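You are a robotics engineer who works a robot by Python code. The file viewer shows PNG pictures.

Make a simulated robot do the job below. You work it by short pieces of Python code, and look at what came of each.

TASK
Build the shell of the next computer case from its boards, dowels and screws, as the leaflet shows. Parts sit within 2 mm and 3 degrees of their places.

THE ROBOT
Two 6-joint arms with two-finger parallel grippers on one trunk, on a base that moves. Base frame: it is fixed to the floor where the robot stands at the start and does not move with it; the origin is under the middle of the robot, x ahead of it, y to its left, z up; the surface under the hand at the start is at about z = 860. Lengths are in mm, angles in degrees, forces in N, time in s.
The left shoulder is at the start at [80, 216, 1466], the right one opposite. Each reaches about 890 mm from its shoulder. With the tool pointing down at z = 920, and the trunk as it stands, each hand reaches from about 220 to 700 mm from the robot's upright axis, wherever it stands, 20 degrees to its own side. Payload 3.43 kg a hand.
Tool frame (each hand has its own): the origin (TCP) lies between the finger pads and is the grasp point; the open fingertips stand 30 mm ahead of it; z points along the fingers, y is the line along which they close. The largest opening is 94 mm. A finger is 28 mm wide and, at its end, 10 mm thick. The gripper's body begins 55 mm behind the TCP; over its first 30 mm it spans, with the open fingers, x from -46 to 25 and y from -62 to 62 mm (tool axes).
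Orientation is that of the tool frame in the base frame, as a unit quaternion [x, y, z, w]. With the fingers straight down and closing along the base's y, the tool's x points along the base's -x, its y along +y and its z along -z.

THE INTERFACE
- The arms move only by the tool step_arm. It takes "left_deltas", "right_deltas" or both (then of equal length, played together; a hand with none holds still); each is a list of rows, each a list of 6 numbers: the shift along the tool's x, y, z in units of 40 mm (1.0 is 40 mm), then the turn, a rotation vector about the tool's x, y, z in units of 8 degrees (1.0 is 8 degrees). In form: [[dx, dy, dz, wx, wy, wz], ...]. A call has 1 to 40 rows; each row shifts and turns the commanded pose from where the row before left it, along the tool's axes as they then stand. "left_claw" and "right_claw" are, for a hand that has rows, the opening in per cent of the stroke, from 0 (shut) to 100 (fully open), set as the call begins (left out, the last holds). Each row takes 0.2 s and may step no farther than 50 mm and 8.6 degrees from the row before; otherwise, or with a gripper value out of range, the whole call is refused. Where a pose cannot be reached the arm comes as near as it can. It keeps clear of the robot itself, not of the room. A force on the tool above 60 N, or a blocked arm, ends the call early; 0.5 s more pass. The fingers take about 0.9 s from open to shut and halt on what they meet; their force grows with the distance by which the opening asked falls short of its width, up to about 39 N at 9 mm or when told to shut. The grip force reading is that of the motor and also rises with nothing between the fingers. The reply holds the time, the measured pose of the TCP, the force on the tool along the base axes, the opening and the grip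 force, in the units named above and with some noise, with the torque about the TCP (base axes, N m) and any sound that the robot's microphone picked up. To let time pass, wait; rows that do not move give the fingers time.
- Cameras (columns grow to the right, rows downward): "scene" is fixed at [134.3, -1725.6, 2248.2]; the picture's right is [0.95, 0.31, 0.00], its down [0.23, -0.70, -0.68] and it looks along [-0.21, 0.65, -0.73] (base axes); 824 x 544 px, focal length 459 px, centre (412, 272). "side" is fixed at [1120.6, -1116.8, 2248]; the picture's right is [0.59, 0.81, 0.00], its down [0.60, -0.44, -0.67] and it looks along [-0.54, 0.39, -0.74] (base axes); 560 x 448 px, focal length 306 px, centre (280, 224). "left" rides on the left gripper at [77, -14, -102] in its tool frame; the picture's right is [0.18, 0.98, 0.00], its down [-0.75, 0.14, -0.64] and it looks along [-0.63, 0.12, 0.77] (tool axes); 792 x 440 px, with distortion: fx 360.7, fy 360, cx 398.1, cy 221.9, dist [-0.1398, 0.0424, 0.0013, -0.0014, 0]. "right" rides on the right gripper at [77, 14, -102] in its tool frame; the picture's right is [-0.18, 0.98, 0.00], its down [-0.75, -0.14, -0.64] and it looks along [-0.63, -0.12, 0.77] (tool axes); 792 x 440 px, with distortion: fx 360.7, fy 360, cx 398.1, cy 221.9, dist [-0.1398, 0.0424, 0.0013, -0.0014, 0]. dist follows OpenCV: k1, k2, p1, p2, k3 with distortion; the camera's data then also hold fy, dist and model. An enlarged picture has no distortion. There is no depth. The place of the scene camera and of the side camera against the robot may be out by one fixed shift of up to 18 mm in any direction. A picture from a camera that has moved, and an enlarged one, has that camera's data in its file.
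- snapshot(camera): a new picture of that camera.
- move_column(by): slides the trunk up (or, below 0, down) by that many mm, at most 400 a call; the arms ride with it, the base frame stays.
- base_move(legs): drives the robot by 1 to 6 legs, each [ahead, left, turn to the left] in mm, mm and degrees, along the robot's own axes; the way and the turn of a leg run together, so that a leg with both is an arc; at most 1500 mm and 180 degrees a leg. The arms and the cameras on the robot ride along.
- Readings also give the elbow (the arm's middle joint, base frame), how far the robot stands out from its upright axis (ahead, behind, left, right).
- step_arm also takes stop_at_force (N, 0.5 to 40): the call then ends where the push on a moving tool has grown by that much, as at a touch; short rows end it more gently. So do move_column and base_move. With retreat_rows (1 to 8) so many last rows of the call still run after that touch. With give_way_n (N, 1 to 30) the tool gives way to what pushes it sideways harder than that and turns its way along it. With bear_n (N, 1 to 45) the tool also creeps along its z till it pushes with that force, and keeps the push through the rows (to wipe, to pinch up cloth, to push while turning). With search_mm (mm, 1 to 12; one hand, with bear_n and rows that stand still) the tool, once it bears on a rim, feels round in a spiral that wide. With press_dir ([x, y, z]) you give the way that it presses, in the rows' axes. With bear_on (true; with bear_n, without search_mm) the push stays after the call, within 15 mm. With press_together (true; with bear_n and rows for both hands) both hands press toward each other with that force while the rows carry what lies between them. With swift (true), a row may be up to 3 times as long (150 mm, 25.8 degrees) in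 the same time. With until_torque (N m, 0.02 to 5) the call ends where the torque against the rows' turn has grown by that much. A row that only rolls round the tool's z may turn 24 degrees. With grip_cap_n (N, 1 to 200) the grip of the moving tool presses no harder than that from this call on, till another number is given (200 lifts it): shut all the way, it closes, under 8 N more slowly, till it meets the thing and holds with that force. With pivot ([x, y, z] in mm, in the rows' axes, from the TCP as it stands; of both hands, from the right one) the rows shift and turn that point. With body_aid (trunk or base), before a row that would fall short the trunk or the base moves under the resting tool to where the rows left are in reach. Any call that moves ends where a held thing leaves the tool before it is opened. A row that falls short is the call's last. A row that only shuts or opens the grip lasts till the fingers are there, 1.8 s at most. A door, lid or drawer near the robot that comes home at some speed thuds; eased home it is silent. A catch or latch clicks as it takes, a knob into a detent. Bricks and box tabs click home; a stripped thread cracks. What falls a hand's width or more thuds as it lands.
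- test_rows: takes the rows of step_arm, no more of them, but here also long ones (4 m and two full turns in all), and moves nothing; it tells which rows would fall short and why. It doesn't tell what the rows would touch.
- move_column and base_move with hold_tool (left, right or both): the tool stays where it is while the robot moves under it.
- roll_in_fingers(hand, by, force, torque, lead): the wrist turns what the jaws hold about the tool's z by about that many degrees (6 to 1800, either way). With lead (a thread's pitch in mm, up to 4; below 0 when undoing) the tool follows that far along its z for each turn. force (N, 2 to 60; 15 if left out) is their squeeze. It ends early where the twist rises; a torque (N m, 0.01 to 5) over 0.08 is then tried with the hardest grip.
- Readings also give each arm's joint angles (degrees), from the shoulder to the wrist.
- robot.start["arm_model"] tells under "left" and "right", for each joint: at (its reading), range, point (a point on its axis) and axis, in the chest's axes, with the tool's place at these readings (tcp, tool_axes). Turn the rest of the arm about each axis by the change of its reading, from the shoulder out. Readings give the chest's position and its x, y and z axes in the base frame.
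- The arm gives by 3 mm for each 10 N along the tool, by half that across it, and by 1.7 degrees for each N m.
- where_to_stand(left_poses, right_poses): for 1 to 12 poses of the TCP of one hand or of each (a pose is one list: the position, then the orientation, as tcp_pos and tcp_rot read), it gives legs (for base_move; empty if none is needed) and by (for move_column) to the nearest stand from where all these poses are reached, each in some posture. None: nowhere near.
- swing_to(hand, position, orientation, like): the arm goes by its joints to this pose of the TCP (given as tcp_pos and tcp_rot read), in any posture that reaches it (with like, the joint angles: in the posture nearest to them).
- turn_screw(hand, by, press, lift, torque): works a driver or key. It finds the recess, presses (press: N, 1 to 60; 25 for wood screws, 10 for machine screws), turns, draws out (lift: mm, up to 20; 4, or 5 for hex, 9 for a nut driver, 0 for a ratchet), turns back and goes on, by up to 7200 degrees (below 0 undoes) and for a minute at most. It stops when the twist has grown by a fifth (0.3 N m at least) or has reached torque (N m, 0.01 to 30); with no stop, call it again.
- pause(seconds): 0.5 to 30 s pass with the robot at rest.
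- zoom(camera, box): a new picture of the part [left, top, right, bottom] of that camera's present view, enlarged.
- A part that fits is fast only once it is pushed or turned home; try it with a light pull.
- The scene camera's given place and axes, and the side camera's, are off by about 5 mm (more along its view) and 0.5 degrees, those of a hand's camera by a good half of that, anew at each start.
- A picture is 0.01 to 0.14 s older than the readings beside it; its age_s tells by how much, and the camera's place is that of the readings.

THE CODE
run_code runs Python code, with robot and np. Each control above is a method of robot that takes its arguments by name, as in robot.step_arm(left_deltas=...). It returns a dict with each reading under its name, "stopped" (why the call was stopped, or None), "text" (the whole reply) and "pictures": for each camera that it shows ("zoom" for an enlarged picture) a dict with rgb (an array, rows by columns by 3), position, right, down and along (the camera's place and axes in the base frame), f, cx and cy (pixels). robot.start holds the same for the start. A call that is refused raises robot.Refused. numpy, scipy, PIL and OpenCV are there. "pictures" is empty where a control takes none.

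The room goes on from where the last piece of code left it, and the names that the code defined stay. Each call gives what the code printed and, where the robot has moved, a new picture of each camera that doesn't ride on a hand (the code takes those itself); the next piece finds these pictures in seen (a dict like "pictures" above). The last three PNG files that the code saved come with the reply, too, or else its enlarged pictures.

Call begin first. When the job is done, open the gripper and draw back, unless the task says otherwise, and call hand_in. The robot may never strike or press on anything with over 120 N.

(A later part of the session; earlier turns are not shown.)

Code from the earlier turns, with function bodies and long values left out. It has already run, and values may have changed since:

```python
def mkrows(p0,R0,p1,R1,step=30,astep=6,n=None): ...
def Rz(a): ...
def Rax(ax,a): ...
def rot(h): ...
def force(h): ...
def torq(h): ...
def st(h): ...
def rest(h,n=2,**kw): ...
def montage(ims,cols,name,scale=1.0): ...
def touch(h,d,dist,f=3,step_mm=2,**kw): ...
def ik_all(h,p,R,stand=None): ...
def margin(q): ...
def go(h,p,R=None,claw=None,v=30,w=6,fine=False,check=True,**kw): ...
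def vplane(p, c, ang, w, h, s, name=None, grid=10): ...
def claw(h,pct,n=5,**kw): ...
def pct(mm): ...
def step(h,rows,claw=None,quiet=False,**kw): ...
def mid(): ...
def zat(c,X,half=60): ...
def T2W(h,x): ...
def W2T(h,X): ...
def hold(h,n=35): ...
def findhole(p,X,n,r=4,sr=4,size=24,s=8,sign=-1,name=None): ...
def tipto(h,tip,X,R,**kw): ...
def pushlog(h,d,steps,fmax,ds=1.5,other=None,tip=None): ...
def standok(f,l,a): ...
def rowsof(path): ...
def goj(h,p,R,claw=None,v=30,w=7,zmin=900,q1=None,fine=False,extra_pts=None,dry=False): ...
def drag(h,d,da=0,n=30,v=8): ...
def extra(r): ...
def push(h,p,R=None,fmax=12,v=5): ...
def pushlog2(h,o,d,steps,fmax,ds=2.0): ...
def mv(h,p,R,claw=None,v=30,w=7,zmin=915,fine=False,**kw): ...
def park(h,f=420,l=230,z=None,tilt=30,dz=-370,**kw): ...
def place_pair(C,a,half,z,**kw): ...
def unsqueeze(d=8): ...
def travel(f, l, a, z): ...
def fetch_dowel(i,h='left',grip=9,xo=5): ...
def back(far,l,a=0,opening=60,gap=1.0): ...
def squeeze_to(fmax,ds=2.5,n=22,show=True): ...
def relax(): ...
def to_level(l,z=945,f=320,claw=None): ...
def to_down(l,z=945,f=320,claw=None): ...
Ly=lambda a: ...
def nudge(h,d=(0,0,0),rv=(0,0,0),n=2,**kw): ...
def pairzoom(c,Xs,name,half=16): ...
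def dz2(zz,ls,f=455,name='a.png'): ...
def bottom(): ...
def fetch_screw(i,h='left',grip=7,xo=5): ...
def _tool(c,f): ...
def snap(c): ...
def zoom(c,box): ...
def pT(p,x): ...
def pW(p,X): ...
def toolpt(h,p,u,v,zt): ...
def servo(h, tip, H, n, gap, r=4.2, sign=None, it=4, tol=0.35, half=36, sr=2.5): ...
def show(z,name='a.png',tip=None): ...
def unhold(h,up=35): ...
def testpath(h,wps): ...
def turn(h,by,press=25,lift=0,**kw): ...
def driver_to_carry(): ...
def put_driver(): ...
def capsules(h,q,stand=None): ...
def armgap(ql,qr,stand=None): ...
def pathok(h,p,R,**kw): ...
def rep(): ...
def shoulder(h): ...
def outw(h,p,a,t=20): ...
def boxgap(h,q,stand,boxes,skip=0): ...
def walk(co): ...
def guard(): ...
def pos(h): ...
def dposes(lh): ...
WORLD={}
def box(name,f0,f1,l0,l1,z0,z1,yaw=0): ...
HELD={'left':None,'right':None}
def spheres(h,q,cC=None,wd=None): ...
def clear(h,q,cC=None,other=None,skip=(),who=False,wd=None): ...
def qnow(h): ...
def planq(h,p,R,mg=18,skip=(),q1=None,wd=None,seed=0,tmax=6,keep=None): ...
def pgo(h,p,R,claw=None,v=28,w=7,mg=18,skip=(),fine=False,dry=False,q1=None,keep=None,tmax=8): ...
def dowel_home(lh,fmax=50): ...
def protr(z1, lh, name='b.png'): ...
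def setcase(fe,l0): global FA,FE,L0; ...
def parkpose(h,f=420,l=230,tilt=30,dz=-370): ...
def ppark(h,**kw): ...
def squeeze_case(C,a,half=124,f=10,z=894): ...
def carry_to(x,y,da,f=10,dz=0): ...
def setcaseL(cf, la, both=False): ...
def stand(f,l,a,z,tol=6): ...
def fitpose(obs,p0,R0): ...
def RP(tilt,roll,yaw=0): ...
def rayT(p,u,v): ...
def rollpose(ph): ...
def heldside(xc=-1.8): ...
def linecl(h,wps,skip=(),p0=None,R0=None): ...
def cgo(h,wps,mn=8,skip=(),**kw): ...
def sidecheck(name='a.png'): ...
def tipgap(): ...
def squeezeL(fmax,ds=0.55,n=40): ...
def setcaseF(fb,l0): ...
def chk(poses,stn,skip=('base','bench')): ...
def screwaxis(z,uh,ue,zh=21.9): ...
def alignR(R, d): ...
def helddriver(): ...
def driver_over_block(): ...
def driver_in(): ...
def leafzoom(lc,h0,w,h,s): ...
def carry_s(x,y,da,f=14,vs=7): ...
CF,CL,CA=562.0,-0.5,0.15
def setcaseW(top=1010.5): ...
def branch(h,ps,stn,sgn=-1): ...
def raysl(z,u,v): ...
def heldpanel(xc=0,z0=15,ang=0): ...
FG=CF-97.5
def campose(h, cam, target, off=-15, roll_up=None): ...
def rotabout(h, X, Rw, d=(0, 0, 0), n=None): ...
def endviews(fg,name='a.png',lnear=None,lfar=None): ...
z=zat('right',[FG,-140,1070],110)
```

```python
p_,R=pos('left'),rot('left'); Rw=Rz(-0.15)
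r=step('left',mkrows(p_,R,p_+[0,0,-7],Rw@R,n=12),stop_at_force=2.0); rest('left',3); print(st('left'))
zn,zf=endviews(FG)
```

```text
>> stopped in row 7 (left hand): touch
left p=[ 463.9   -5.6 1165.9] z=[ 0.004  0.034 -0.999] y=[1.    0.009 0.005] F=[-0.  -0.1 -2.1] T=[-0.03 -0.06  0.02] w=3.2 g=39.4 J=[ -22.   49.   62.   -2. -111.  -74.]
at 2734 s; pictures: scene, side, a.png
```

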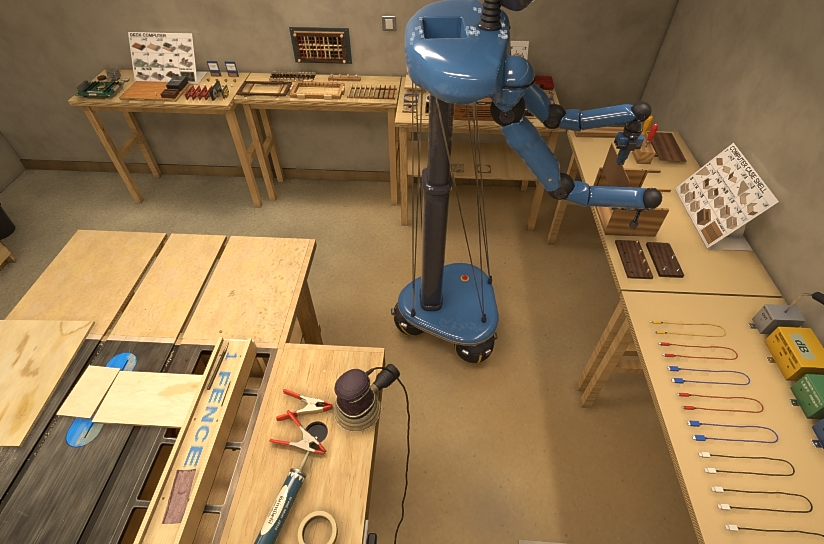

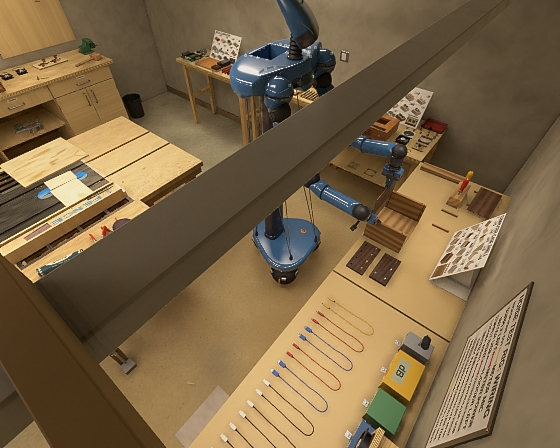

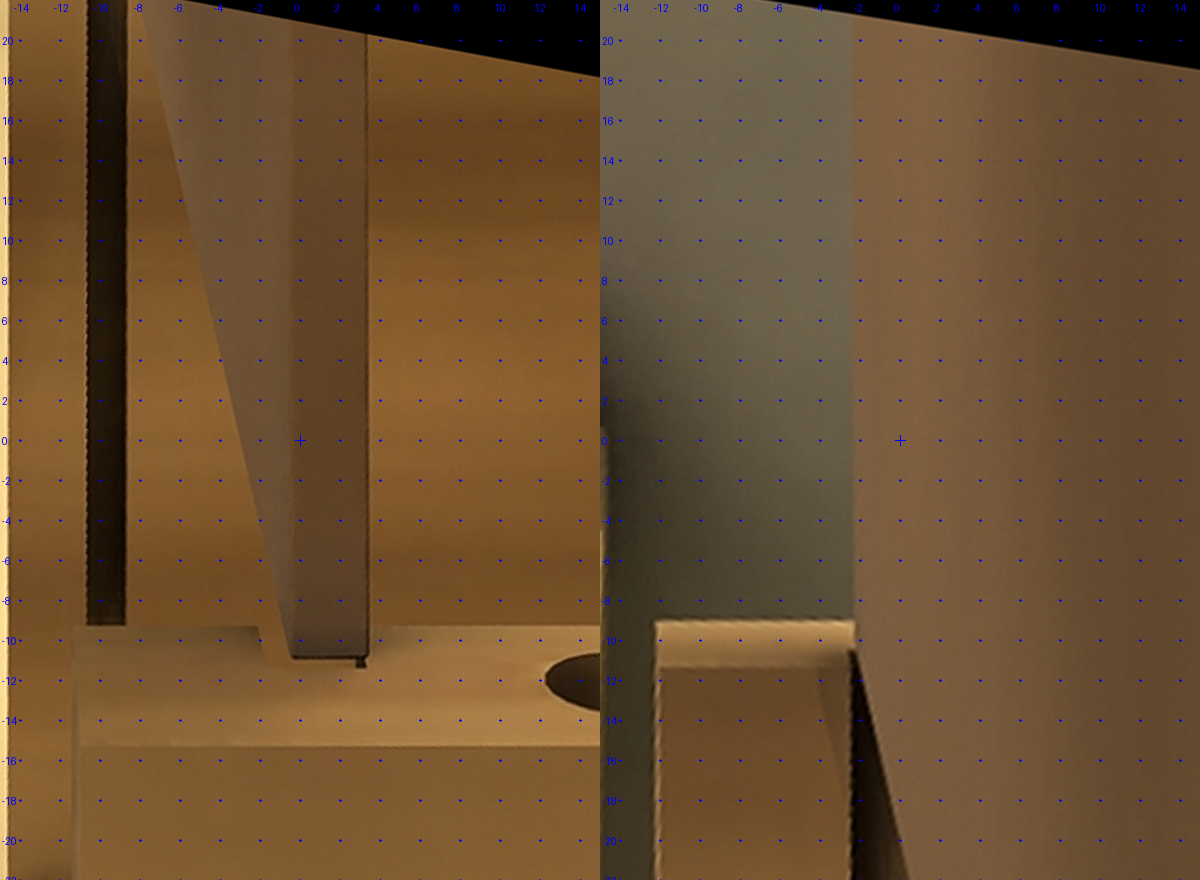

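```python
nudge('left',[0,0,-0.4],[0,0,-0.3],n=3); print(st('left'))
zn,zf=endviews(FG)
```

```text
left p=[ 464.2   -5.9 1165.6] z=[ 0.006  0.032 -0.999] y=[1.    0.007 0.006] F=[ 0.3 -0.7 -0.7] T=[-0.02  0.01  0.01] w=3.2 g=39.2 J=[ -22.   49.   61.   -2. -111.  -74.]
at 2735 s; pictures: scene, side, a.png
```

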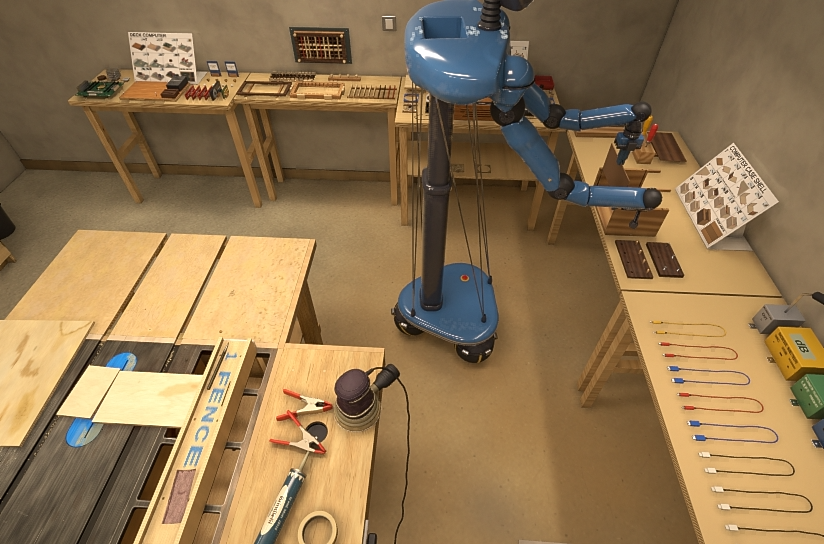

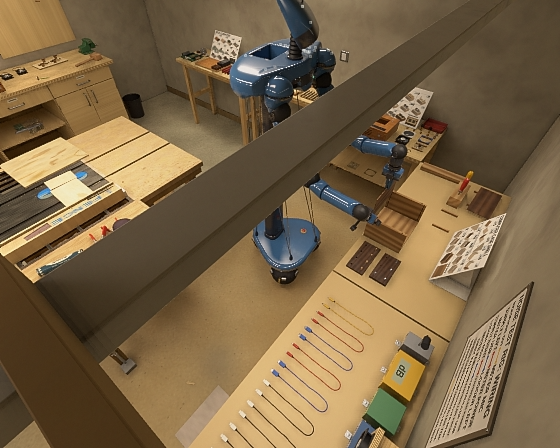

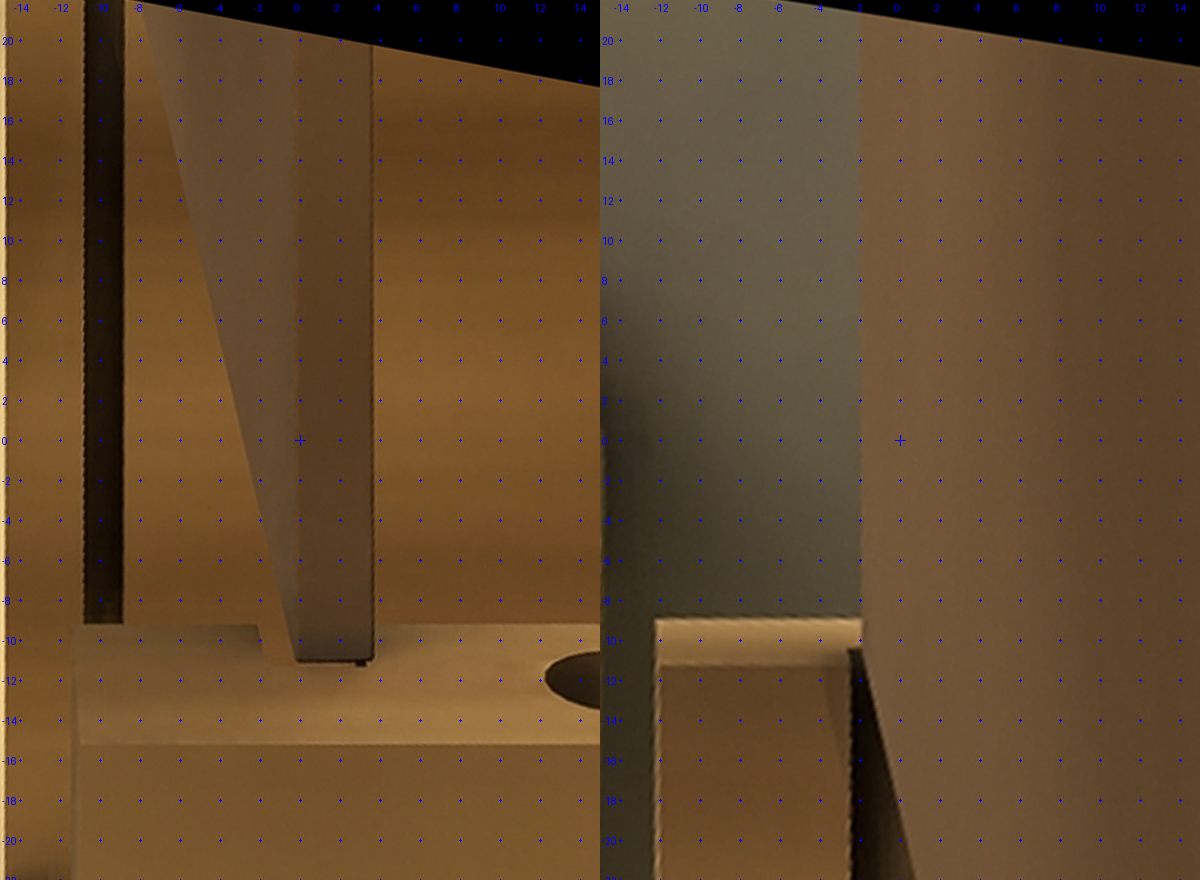

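```python
rotabout('left',[FG,-141,1010.5],Rax([1,0,0],-0.35),[0,0,0.1],n=2); print(st('left'))
nudge('left',[-0.55,0,0],[0,0,-0.22],n=3); print(st('left'))
zn,zf=endviews(FG)
```

```text
left p=[ 463.8   -5.9 1165.6] z=[ 0.008  0.032 -0.999] y=[1.    0.008 0.009] F=[ 1.  -1.5  2.5] T=[-0.06  0.01  0.  ] w=3.2 g=39.1 J=[ -22.   49.   62.   -2. -111.  -74.]
left p=[ 463.6   -5.8 1165.6] z=[ 0.006  0.032 -0.999] y=[1.    0.001 0.006] F=[-0.8 -2.9  2.6] T=[ 0.22 -0.01  0.01] w=3.2 g=39.0 J=[ -21.   49.   62.   -2. -111.  -74.]
at 2737 s; pictures: scene, side, a.png
```

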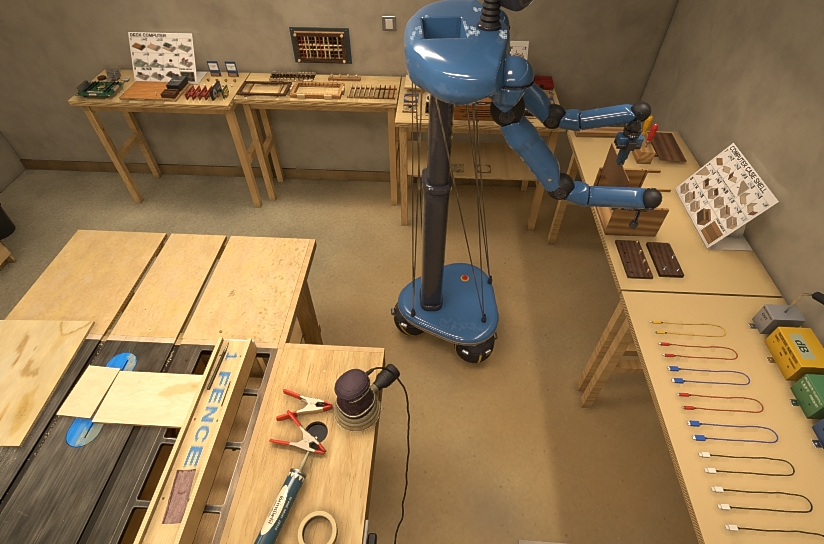

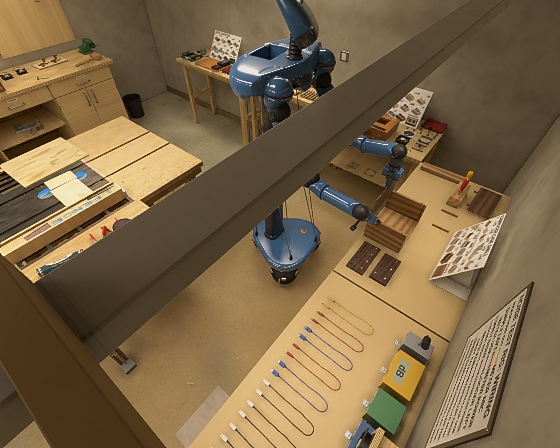

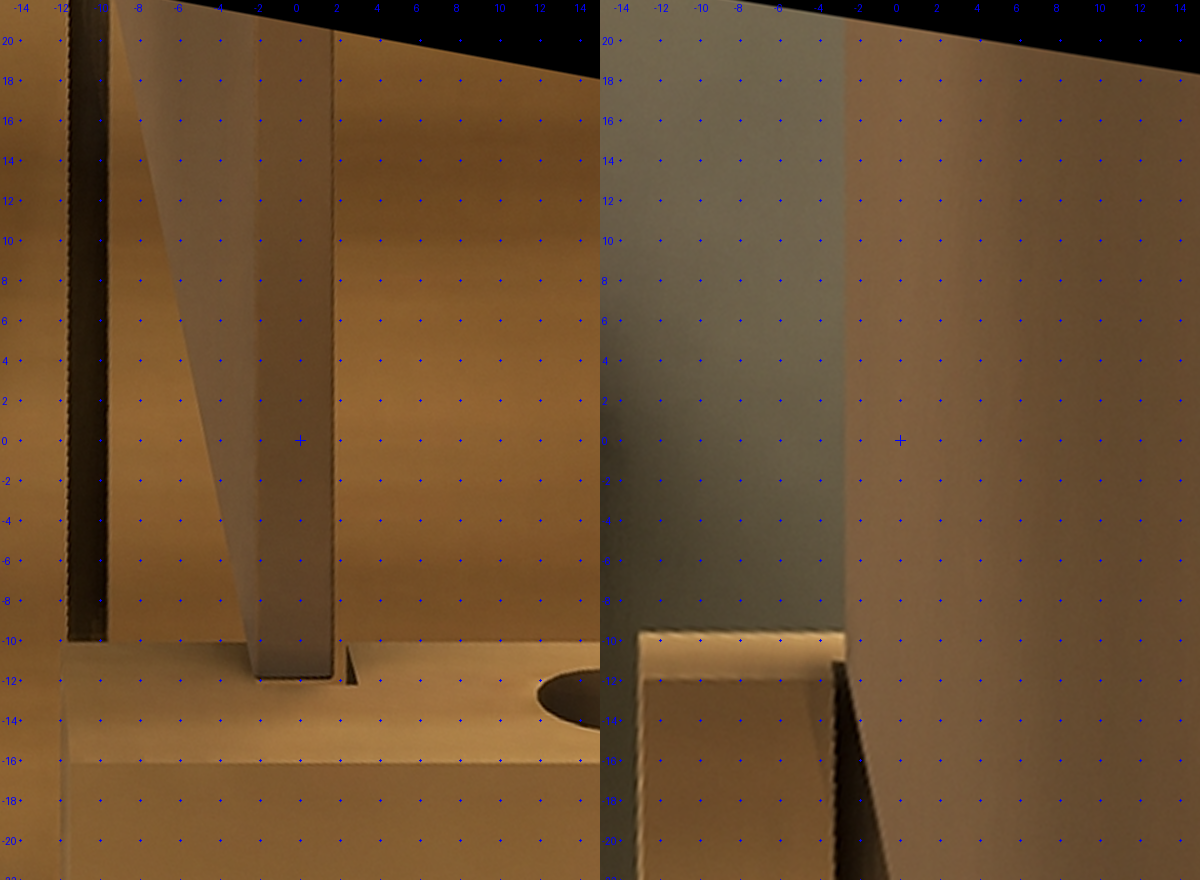

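```python
nudge('left',[0.25,-0.8,0],[0,0,0.08],n=3); print(st('left'))
zn,zf=endviews(FG)
```

```text
left p=[ 463.8   -6.  1165.5] z=[ 0.005  0.034 -0.999] y=[1.    0.001 0.005] F=[-0.1 -1.6  2.8] T=[0.16 0.02 0.05] w=3.2 g=39.1 J=[ -22.   49.   61.   -2. -111.  -74.]
at 2738 s; pictures: scene, side, a.png
```

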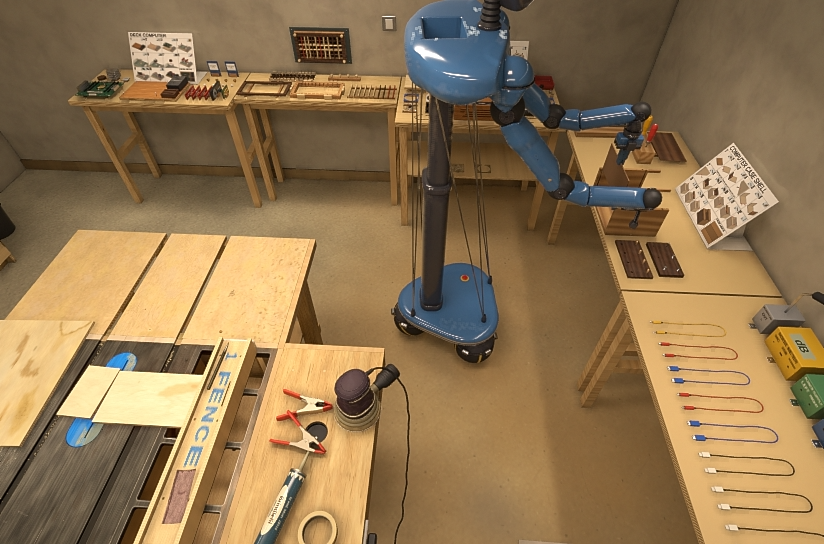

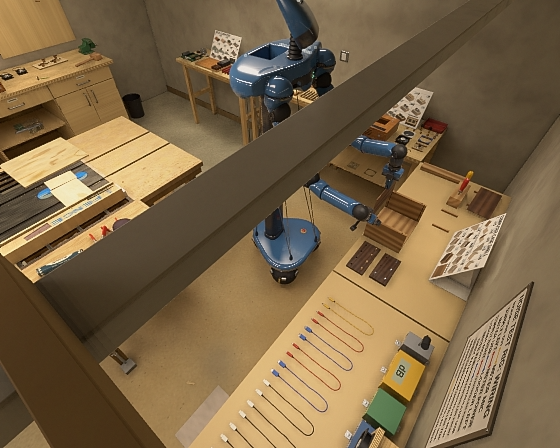

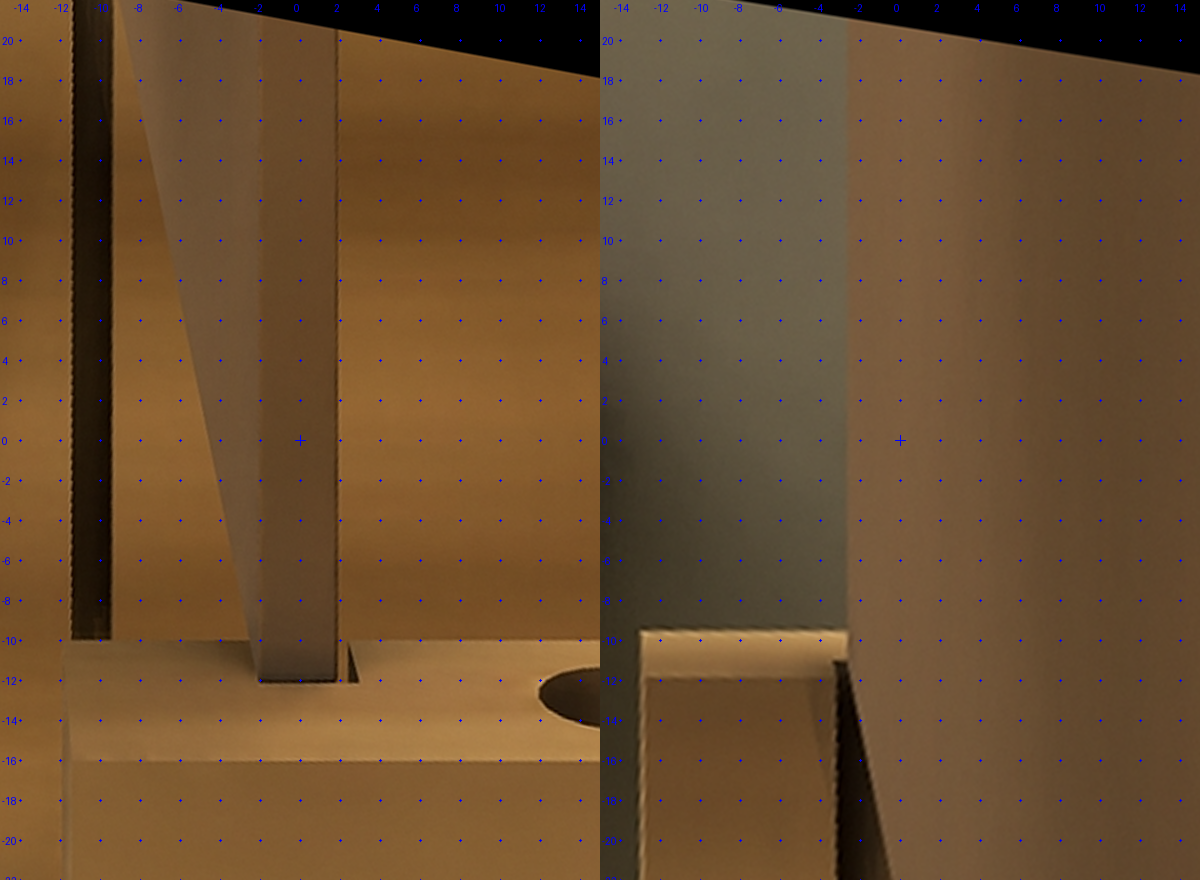

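```python
rotabout('left',[FG,-20,1010.5],Rax([1,0,0],0.9),[0.1,-0.3,0.1],n=3); print(st('left'))
nudge('left',[0,-0.8,0],n=3); print(st('left'))
zn,zf=endviews(FG)
```

```text
left p=[ 464.3   -7.6 1163.5] z=[ 0.     0.046 -0.999] y=[ 1.    -0.001  0.   ] F=[-0.8  0.9 -1.3] T=[ 0.12  0.01 -0.02] w=3.2 g=39.0 J=[ -22.   50.   60.   -3. -110.  -74.]
left p=[ 464.    -8.  1163.8] z=[-0.001  0.047 -0.999] y=[ 1.     0.002 -0.001] F=[-0.5  2.1 -0.1] T=[0.27 0.04 0.  ] w=3.2 g=38.2 J=[ -22.   50.   60.   -3. -110.  -74.]
at 2740 s; pictures: scene, side, a.png
```

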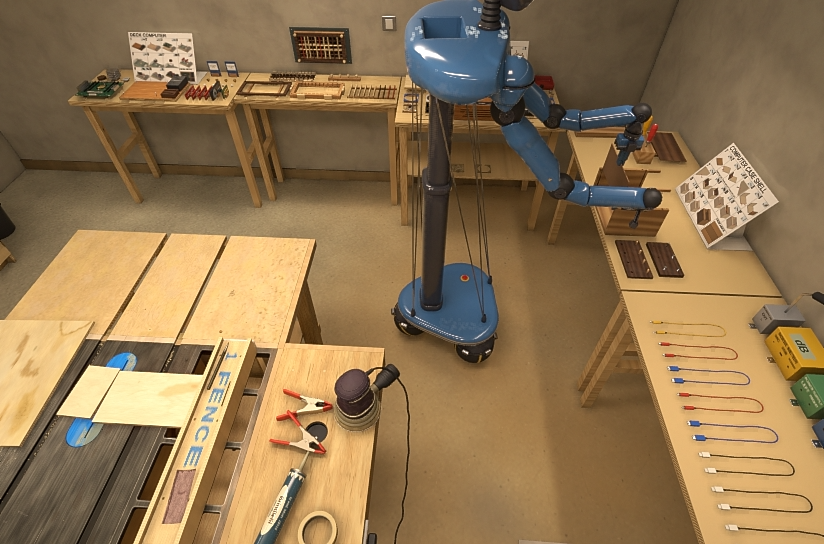

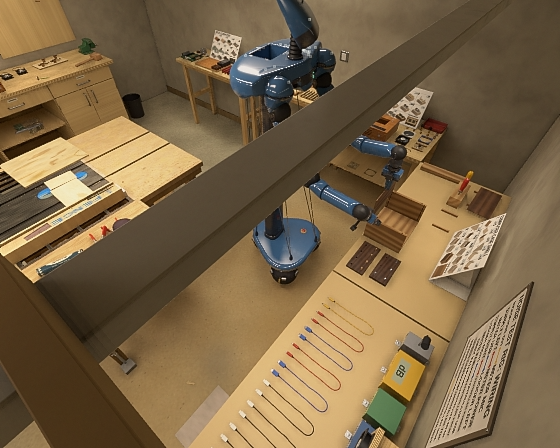

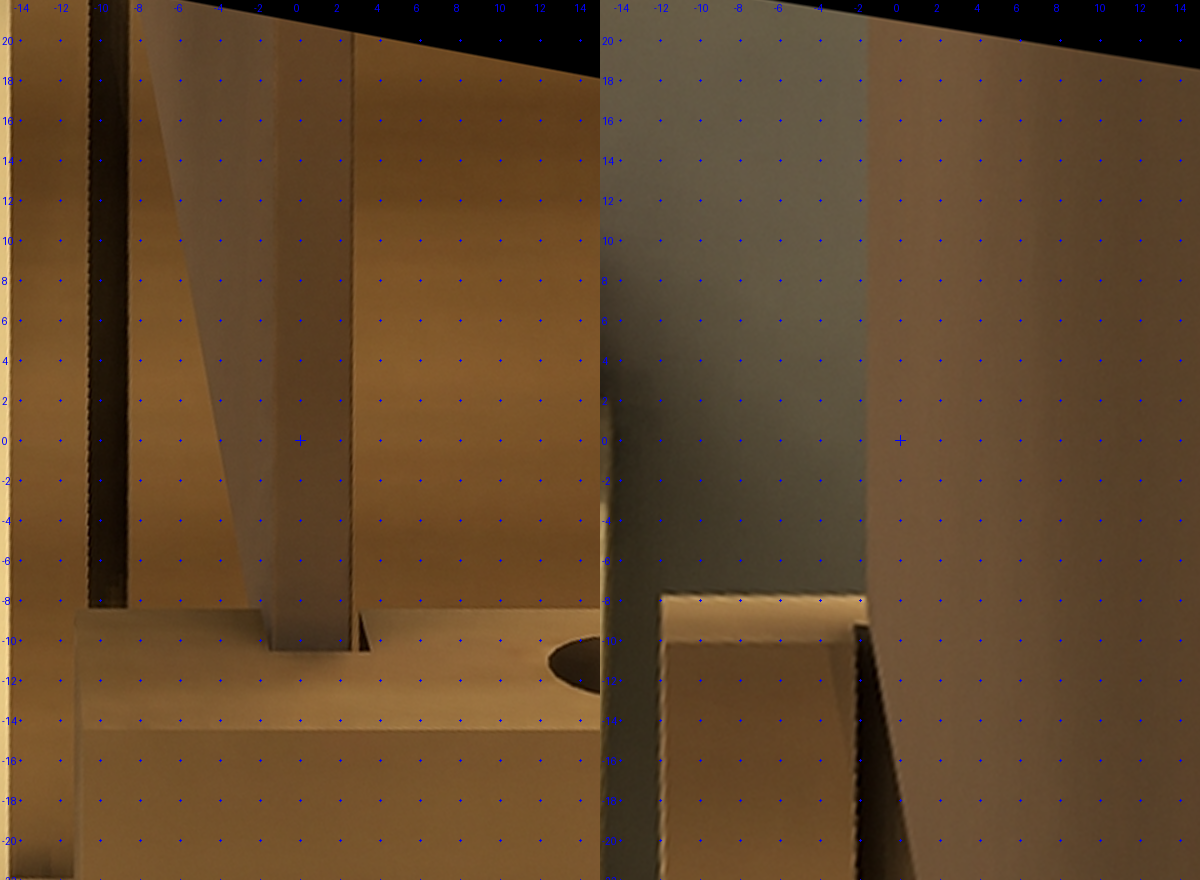

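```python
p_,R=pos('left'),rot('left'); X=np.array([FG,-141,1009.]); Rw=Rax([1,0,0],-0.7)
r=step('left',mkrows(p_,R,X+Rw@(p_-X)+[0,0.2,-3.5],Rw@R,n=10),stop_at_force=4.0); rest('left',3); print(st('left'))
zn,zf=endviews(FG)
```

```text
left p=[ 464.1   -7.5 1158.8] z=[ 0.003  0.035 -0.999] y=[1.    0.002 0.003] F=[ 1.   0.8 -1.1] T=[ 0.04 -0.    0.  ] w=3.2 g=39.1 J=[ -22.   49.   61.   -2. -110.  -74.]
at 2743 s; pictures: scene, side, a.png
```

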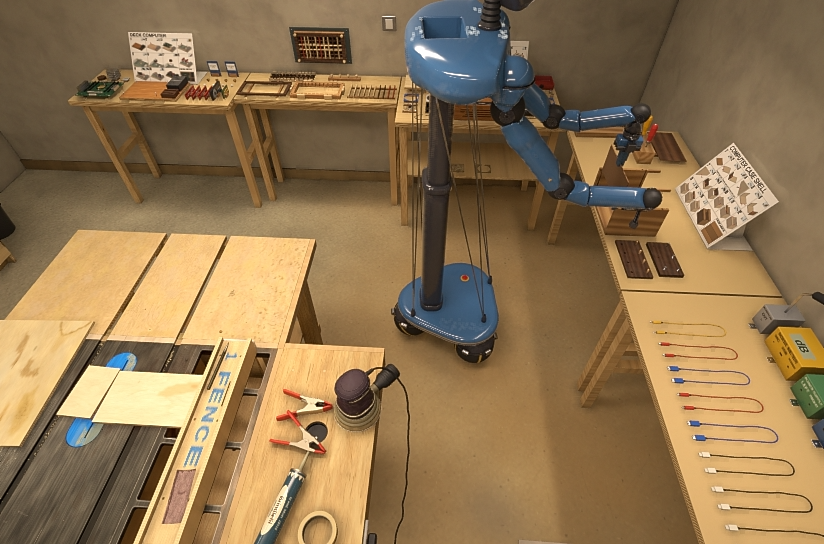

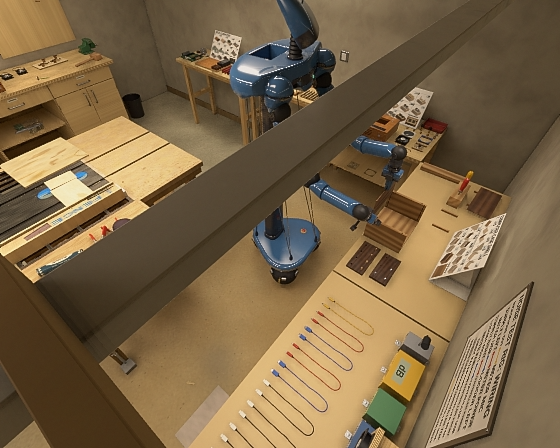

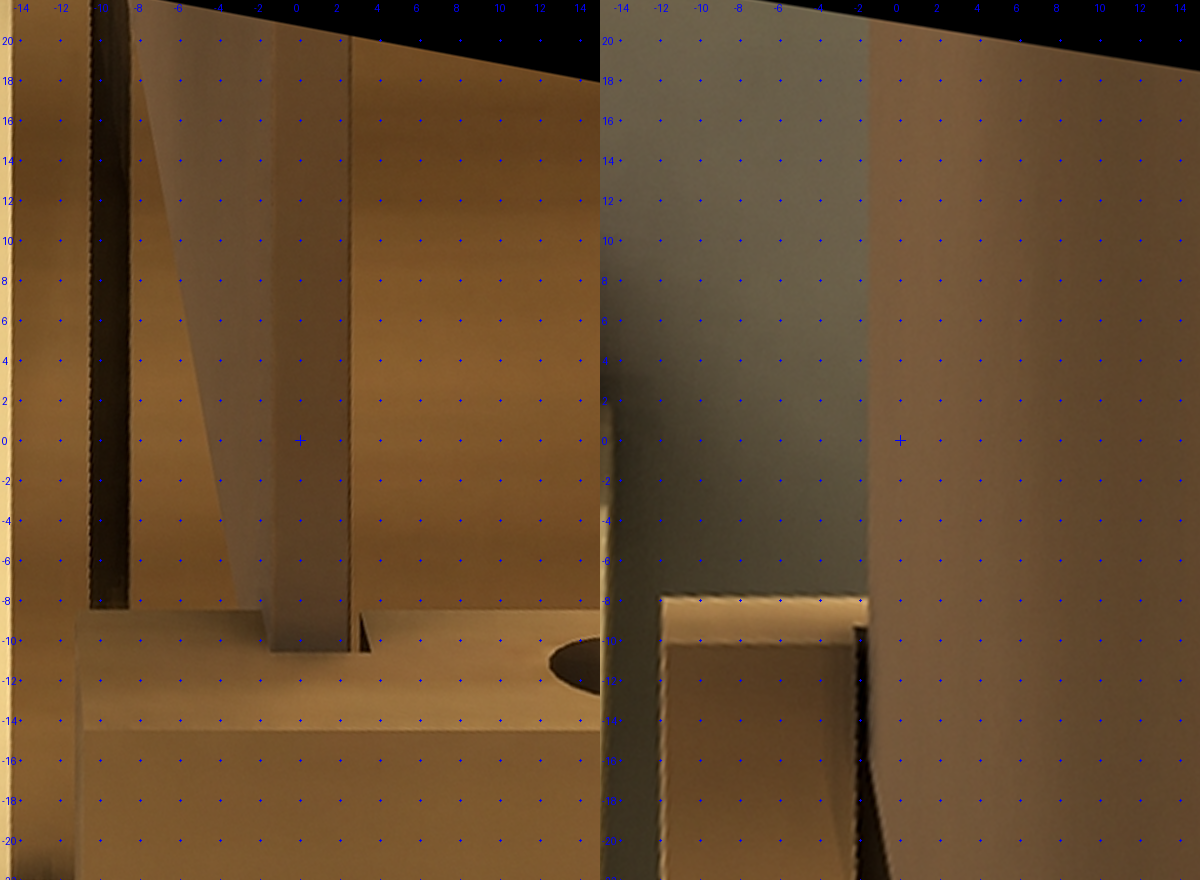

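```python
def slide_down(zend,f=5):
    for i in range(8):
        d=min(30,pos('left')[2]-(zend-3))
        if d<0.5: break
        r=touch('left',[0,0,-1],d,f=f,step_mm=2.5 if pos('left')[2]-zend>30 else 1.0); rest('left',2); print(pos('left').round(1),force('left').round(1),torq('left').round(2))
        if r['stopped']: return
        F=force('left'); 
        if np.hypot(F[0],F[1])>2: nudge('left',[0.3*F[0],0.3*F[1],0],n=1)
slide_down(1030.8)
zn,zf=endviews(FG)
```

```text
[ 463.9   -6.4 1127.7] [-1.   0.6 -1. ] [-0.02  0.06  0.03]
[ 464.9   -6.3 1097.9] [-1.2  1.7 -1.8] [0.07 0.03 0.1 ]
  >> stopped in row 11 (left hand): touch
[ 463.1   -7.5 1076.9] [ 0.6  1.4 -1. ] [ 0.19 -0.03  0.04]
at 2753 s; pictures: scene, side, a.png
```

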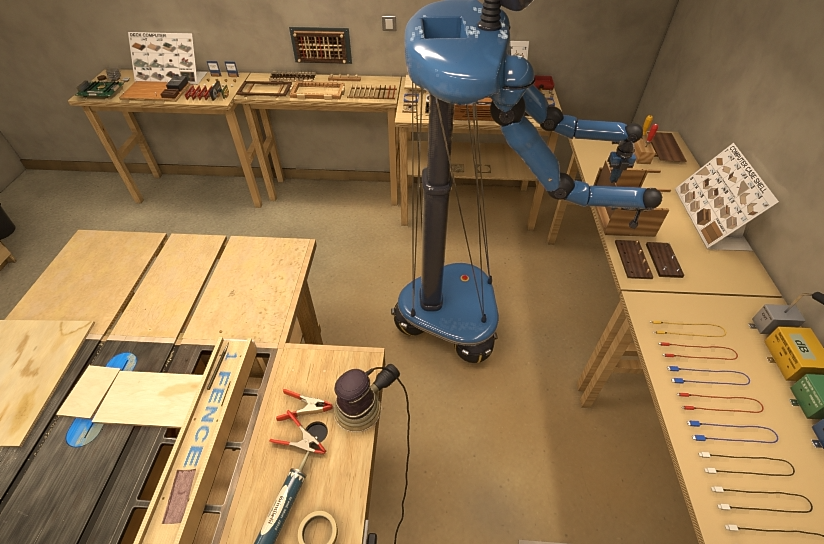

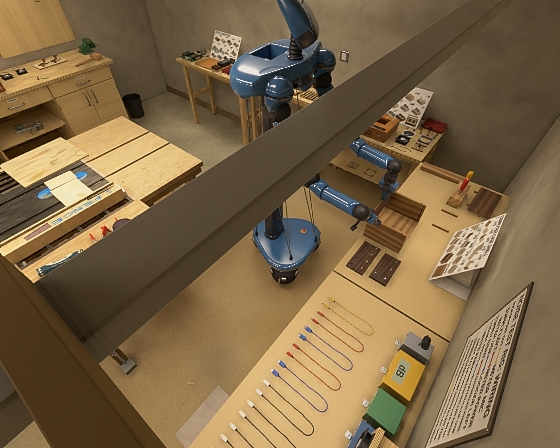

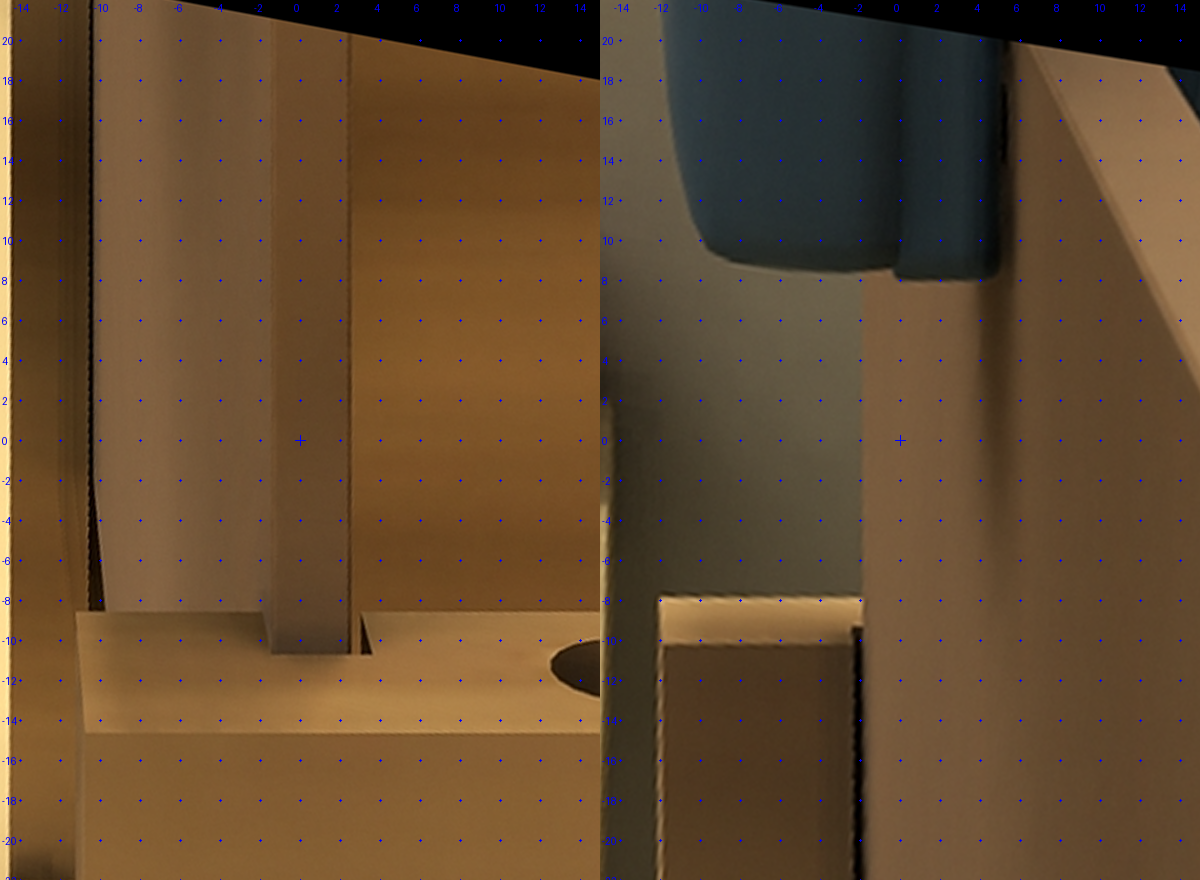

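```python
nudge('left',[0,0.6,0],n=2); slide_down(1030.8,f=7); print(st('left'))
zn,zf=endviews(FG)
```

```text
[ 464.    -6.6 1046.7] [ 1.5 -0.4 -1.2] [-0.02 -0.03  0.05]
[ 464.8   -7.8 1029.4] [0.2 0.  3.2] [-0.04  0.04  0.07]
[ 464.2   -7.8 1029.4] [-0.3 -0.3  6.3] [-0.    0.03  0.08]
[ 464.2   -7.8 1029.4] [ 0.4 -0.2  8. ] [ 0.03 -0.02  0.07]
[ 464.8   -7.8 1029.4] [-2.3 -0.3 11.4] [-0.01  0.05  0.  ]
[ 464.7   -7.8 1029.4] [-0.4  0.7 12.9] [-0.01  0.08  0.06]
[ 464.7   -7.8 1029.4] [-1.4  1.4 15. ] [0.01 0.1  0.07]
[ 464.7   -7.8 1029.4] [-2.1  0.8 18.9] [0.02 0.06 0.08]
left p=[ 464.5   -7.8 1029.4] z=[ 0.008  0.032 -0.999] y=[1.    0.005 0.009] F=[-1.  -0.6 19.1] T=[-0.01  0.07  0.08] w=3.2 g=38.6 J=[-22.  48.  38.  -2. -87. -73.]
at 2770 s; pictures: scene, side, a.png
```

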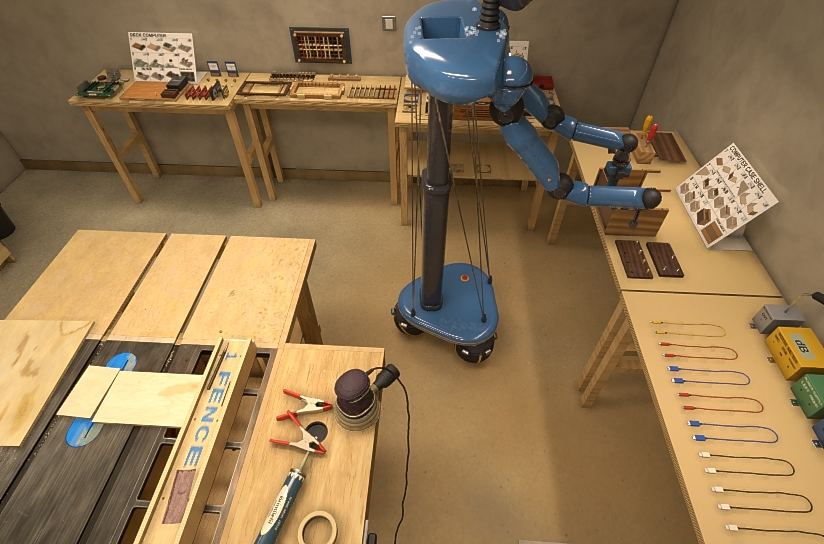

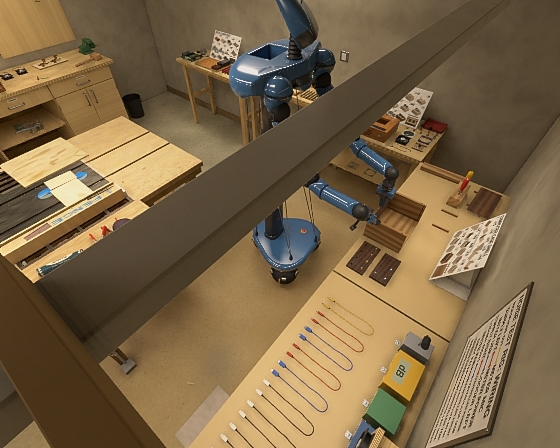

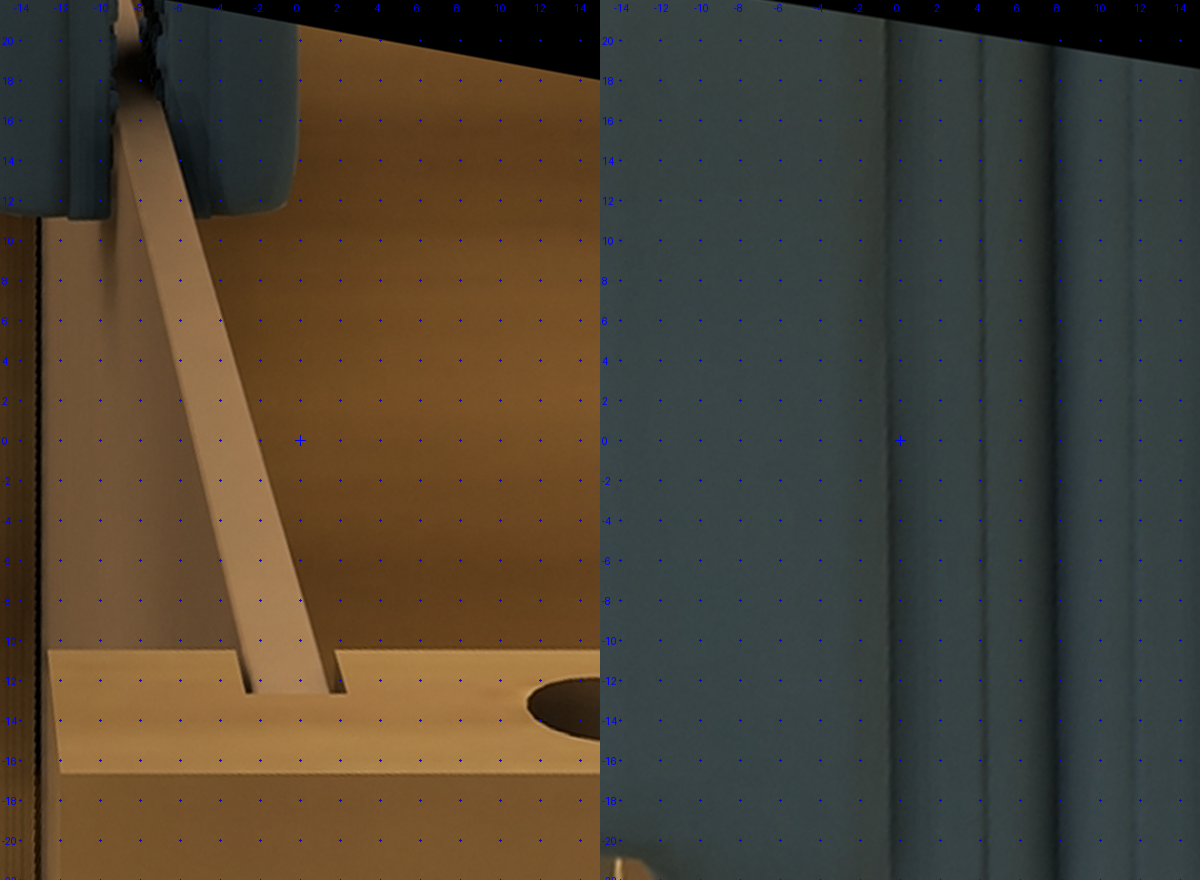

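```python
def slide_down(zend,f=6):
    for i in range(8):
        d=min(30,pos('left')[2]-(zend-3))
        if d<0.5: break
        r=touch('left',[0,0,-1],d,f=f,step_mm=2.5 if pos('left')[2]-zend>30 else 1.0); rest('left',2); print(pos('left').round(1),force('left').round(1),torq('left').round(2))
        F=force('left')
        if F[2]>2.0 or (r['stopped'] and pos('left')[2]-zend<3): return
        if np.hypot(F[0],F[1])>1.5: nudge('left',[0.3*F[0],0.3*F[1],0],n=1)
nudge('left',[0,0,2.8],n=1); nudge('left',[0,0,2.8],n=2); print(force('left'))
claw('left',pct(30),4); HELD['left']=None
go('left',pos('left')+[0,0,55],v=12)
box('pfront',FG-3,FG+3,CL-140,CL+140,875,1010)
pgo('right',*campose('right',[190,0,1040],[FG,0,945],-17),claw=100); rest('right',1)
z=snap('right'); vplane(z,[FG-2,0,940],0,330,190,3.5,name='a.png',grid=0)
```

```text
[ 1.745 -0.066  8.1  ]
  right via1 20 rows, tcp box [ 320. -201.  965.] [ 474.  -15. 1062.]
at 2780 s; pictures: scene, side, a.png
```

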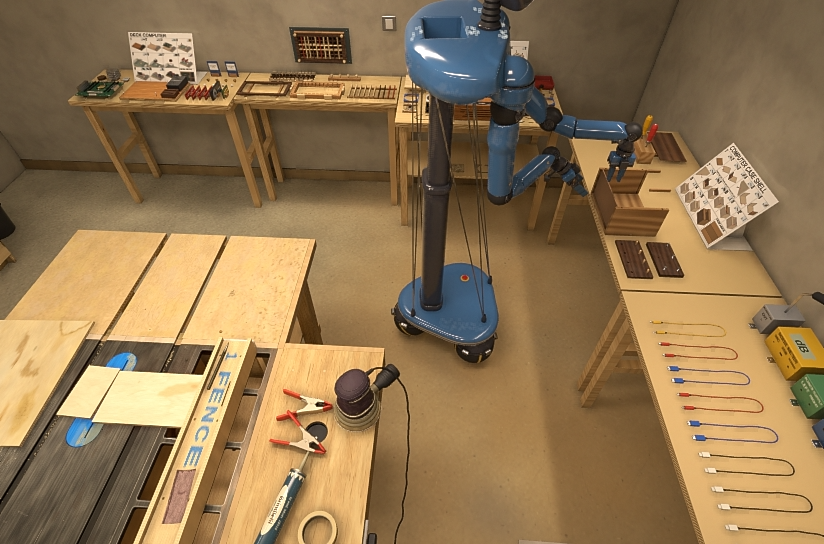

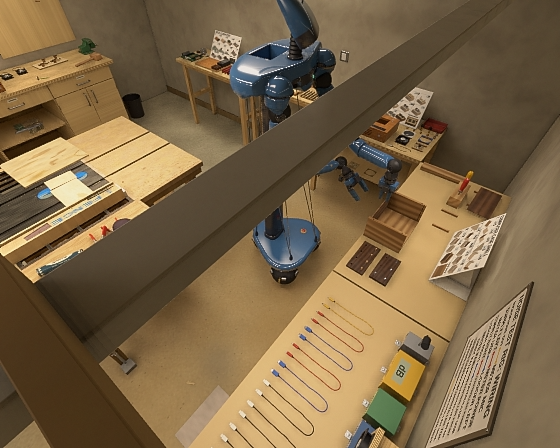

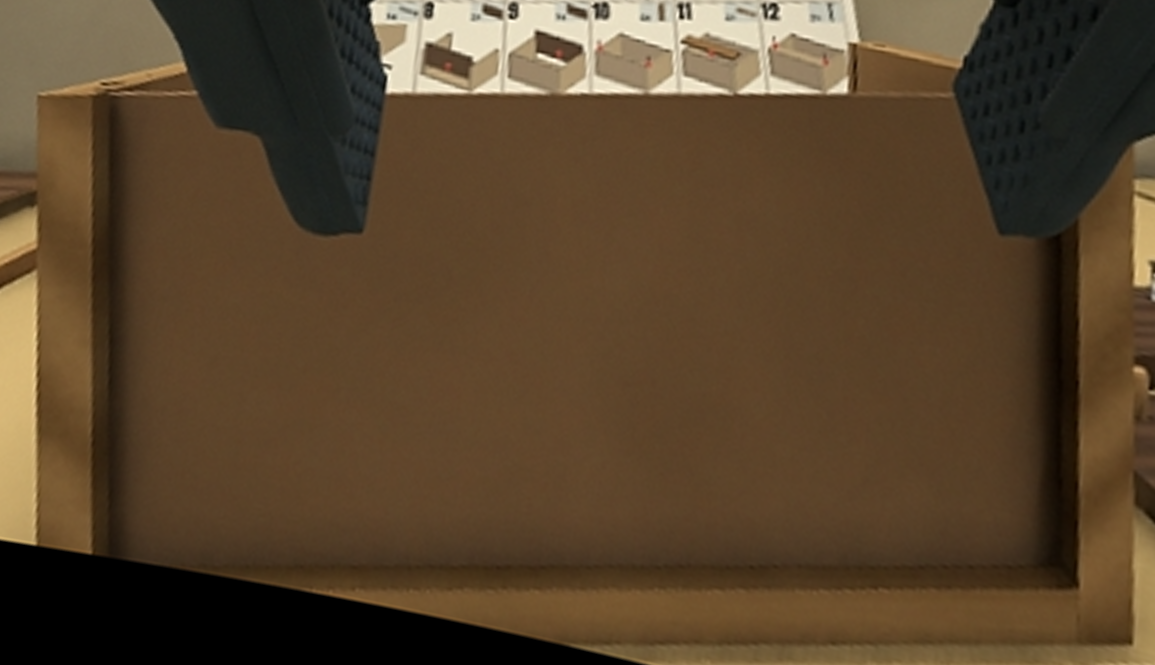

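```python
ppark('left',claw=pct(50)); ppark('right',claw=100)
WORLD['panel2']=(np.array([934,567,878.]),np.array([67.5,140.5,2.2]),Rz(-2.6)); box('battens2',848,960,480,657,860,876)
def score2(poses,stn,skip=(),wd=None,sg=-1):
    cC=(np.array([stn[0],stn[1],stn[3]]),Rz(stn[2])); worst=999; out=[]; pen=0
    for h,p_,R in poses:
        b=(-80,None,None)
        for q in ik_all(h,np.array(p_,float),R,stn):
            if q[4]*sg<0 or abs(q[0])>107: continue
            m=min(margin(q),(q[2]-15)*0.8,abs(q[4])*1.0-8)
            if m>b[0]:
                c=clear(h,q,cC,None,skip,True,wd) if m>0 else (99,''); m=min(m,c[0]*0.8)
                if m>b[0]: b=(m,q,c)
        worst=min(worst,b[0]); pen+=min(0,b[0]); out.append(b)
    return worst+pen,out
def findstand2(poses,fr,lr,ar,zr,n=250,top=1,**kw):
    rng=np.random.default_rng(1); lo=np.array([fr[0],lr[0],ar[0],zr[0]],float);hi=np.array([fr[1],lr[1],ar[1],zr[1]],float); c=[]
    for i in range(n):
        s_=lo+(hi-lo)*rng.random(4)
        if standok(*s_[:3]): c.append((score2(poses,s_,**kw)[0],s_))
    c.sort(key=lambda t:-t[0]); out=[]
    for m,s_ in c[:top]:
        for it in range(120):
            s3=np.clip(s_+rng.normal(size=4)*[15,15,3,12],lo,hi)
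            if standok(*s3[:3]):
                m3=score2(poses,s3,**kw)[0]
                if m3>m: m,s_=m3,s3
        out.append((m,s_)); print(round(m,1),s_.round())
        for b in score2(poses,s_,**kw)[1]: print('     ',None if b[1] is None else (b[1].round().astype(int).tolist(),round(b[2][0]),b[2][1]))
    return max(out,key=lambda t:t[0])[1]
Pe=np.array([912,425,923.])
for roll in (90,-90):
    Re=RP(12.5,roll,73.4); ue=Rz(73.4)@np.array([1,0,0.])
    ps=[('right',Pe,Re),('right',Pe-ue*45,Re),('right',Pe+[-20,-30,120],RP(8,roll,73.4)),('right',np.array([760,200,1100.]),RP(3,roll,73.4))]
    print('roll',roll); s_=findstand2(ps,(100,238),(-100,380),(0,90),(1400,1503),skip=('bench','panel2','battens2'),wd=94)
```

```text
left joint 17 rows, tcp box [ 216.   -4. 1057.] [ 464.  207. 1133.]
roll 90
-2.3 [ 175.  271.   48. 1463.]
      ([42, 37, 15, 94, -65, -37], 99, '')
      ([47, 27, 33, 87, -69, -28], -1, 'leaflet_lo')
      ([46, 15, 72, 82, -71, 0], 44, 'leaflet_hi')
      ([78, 1, 97, 89, -104, 8], 33, 'sideA')
roll -90
-1.3 [ 203.  333.   51. 1400.]
      ([54, 15, 65, 80, -75, 173], 99, '')
      ([60, 14, 67, 79, -81, 172], 99, '')
      ([59, 10, 91, 80, -83, -168], 29, 'leaflet_hi')
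      ([93, 5, 104, 96, -115, -160], 99, '')
at 2787 s; pictures: scene, side
```

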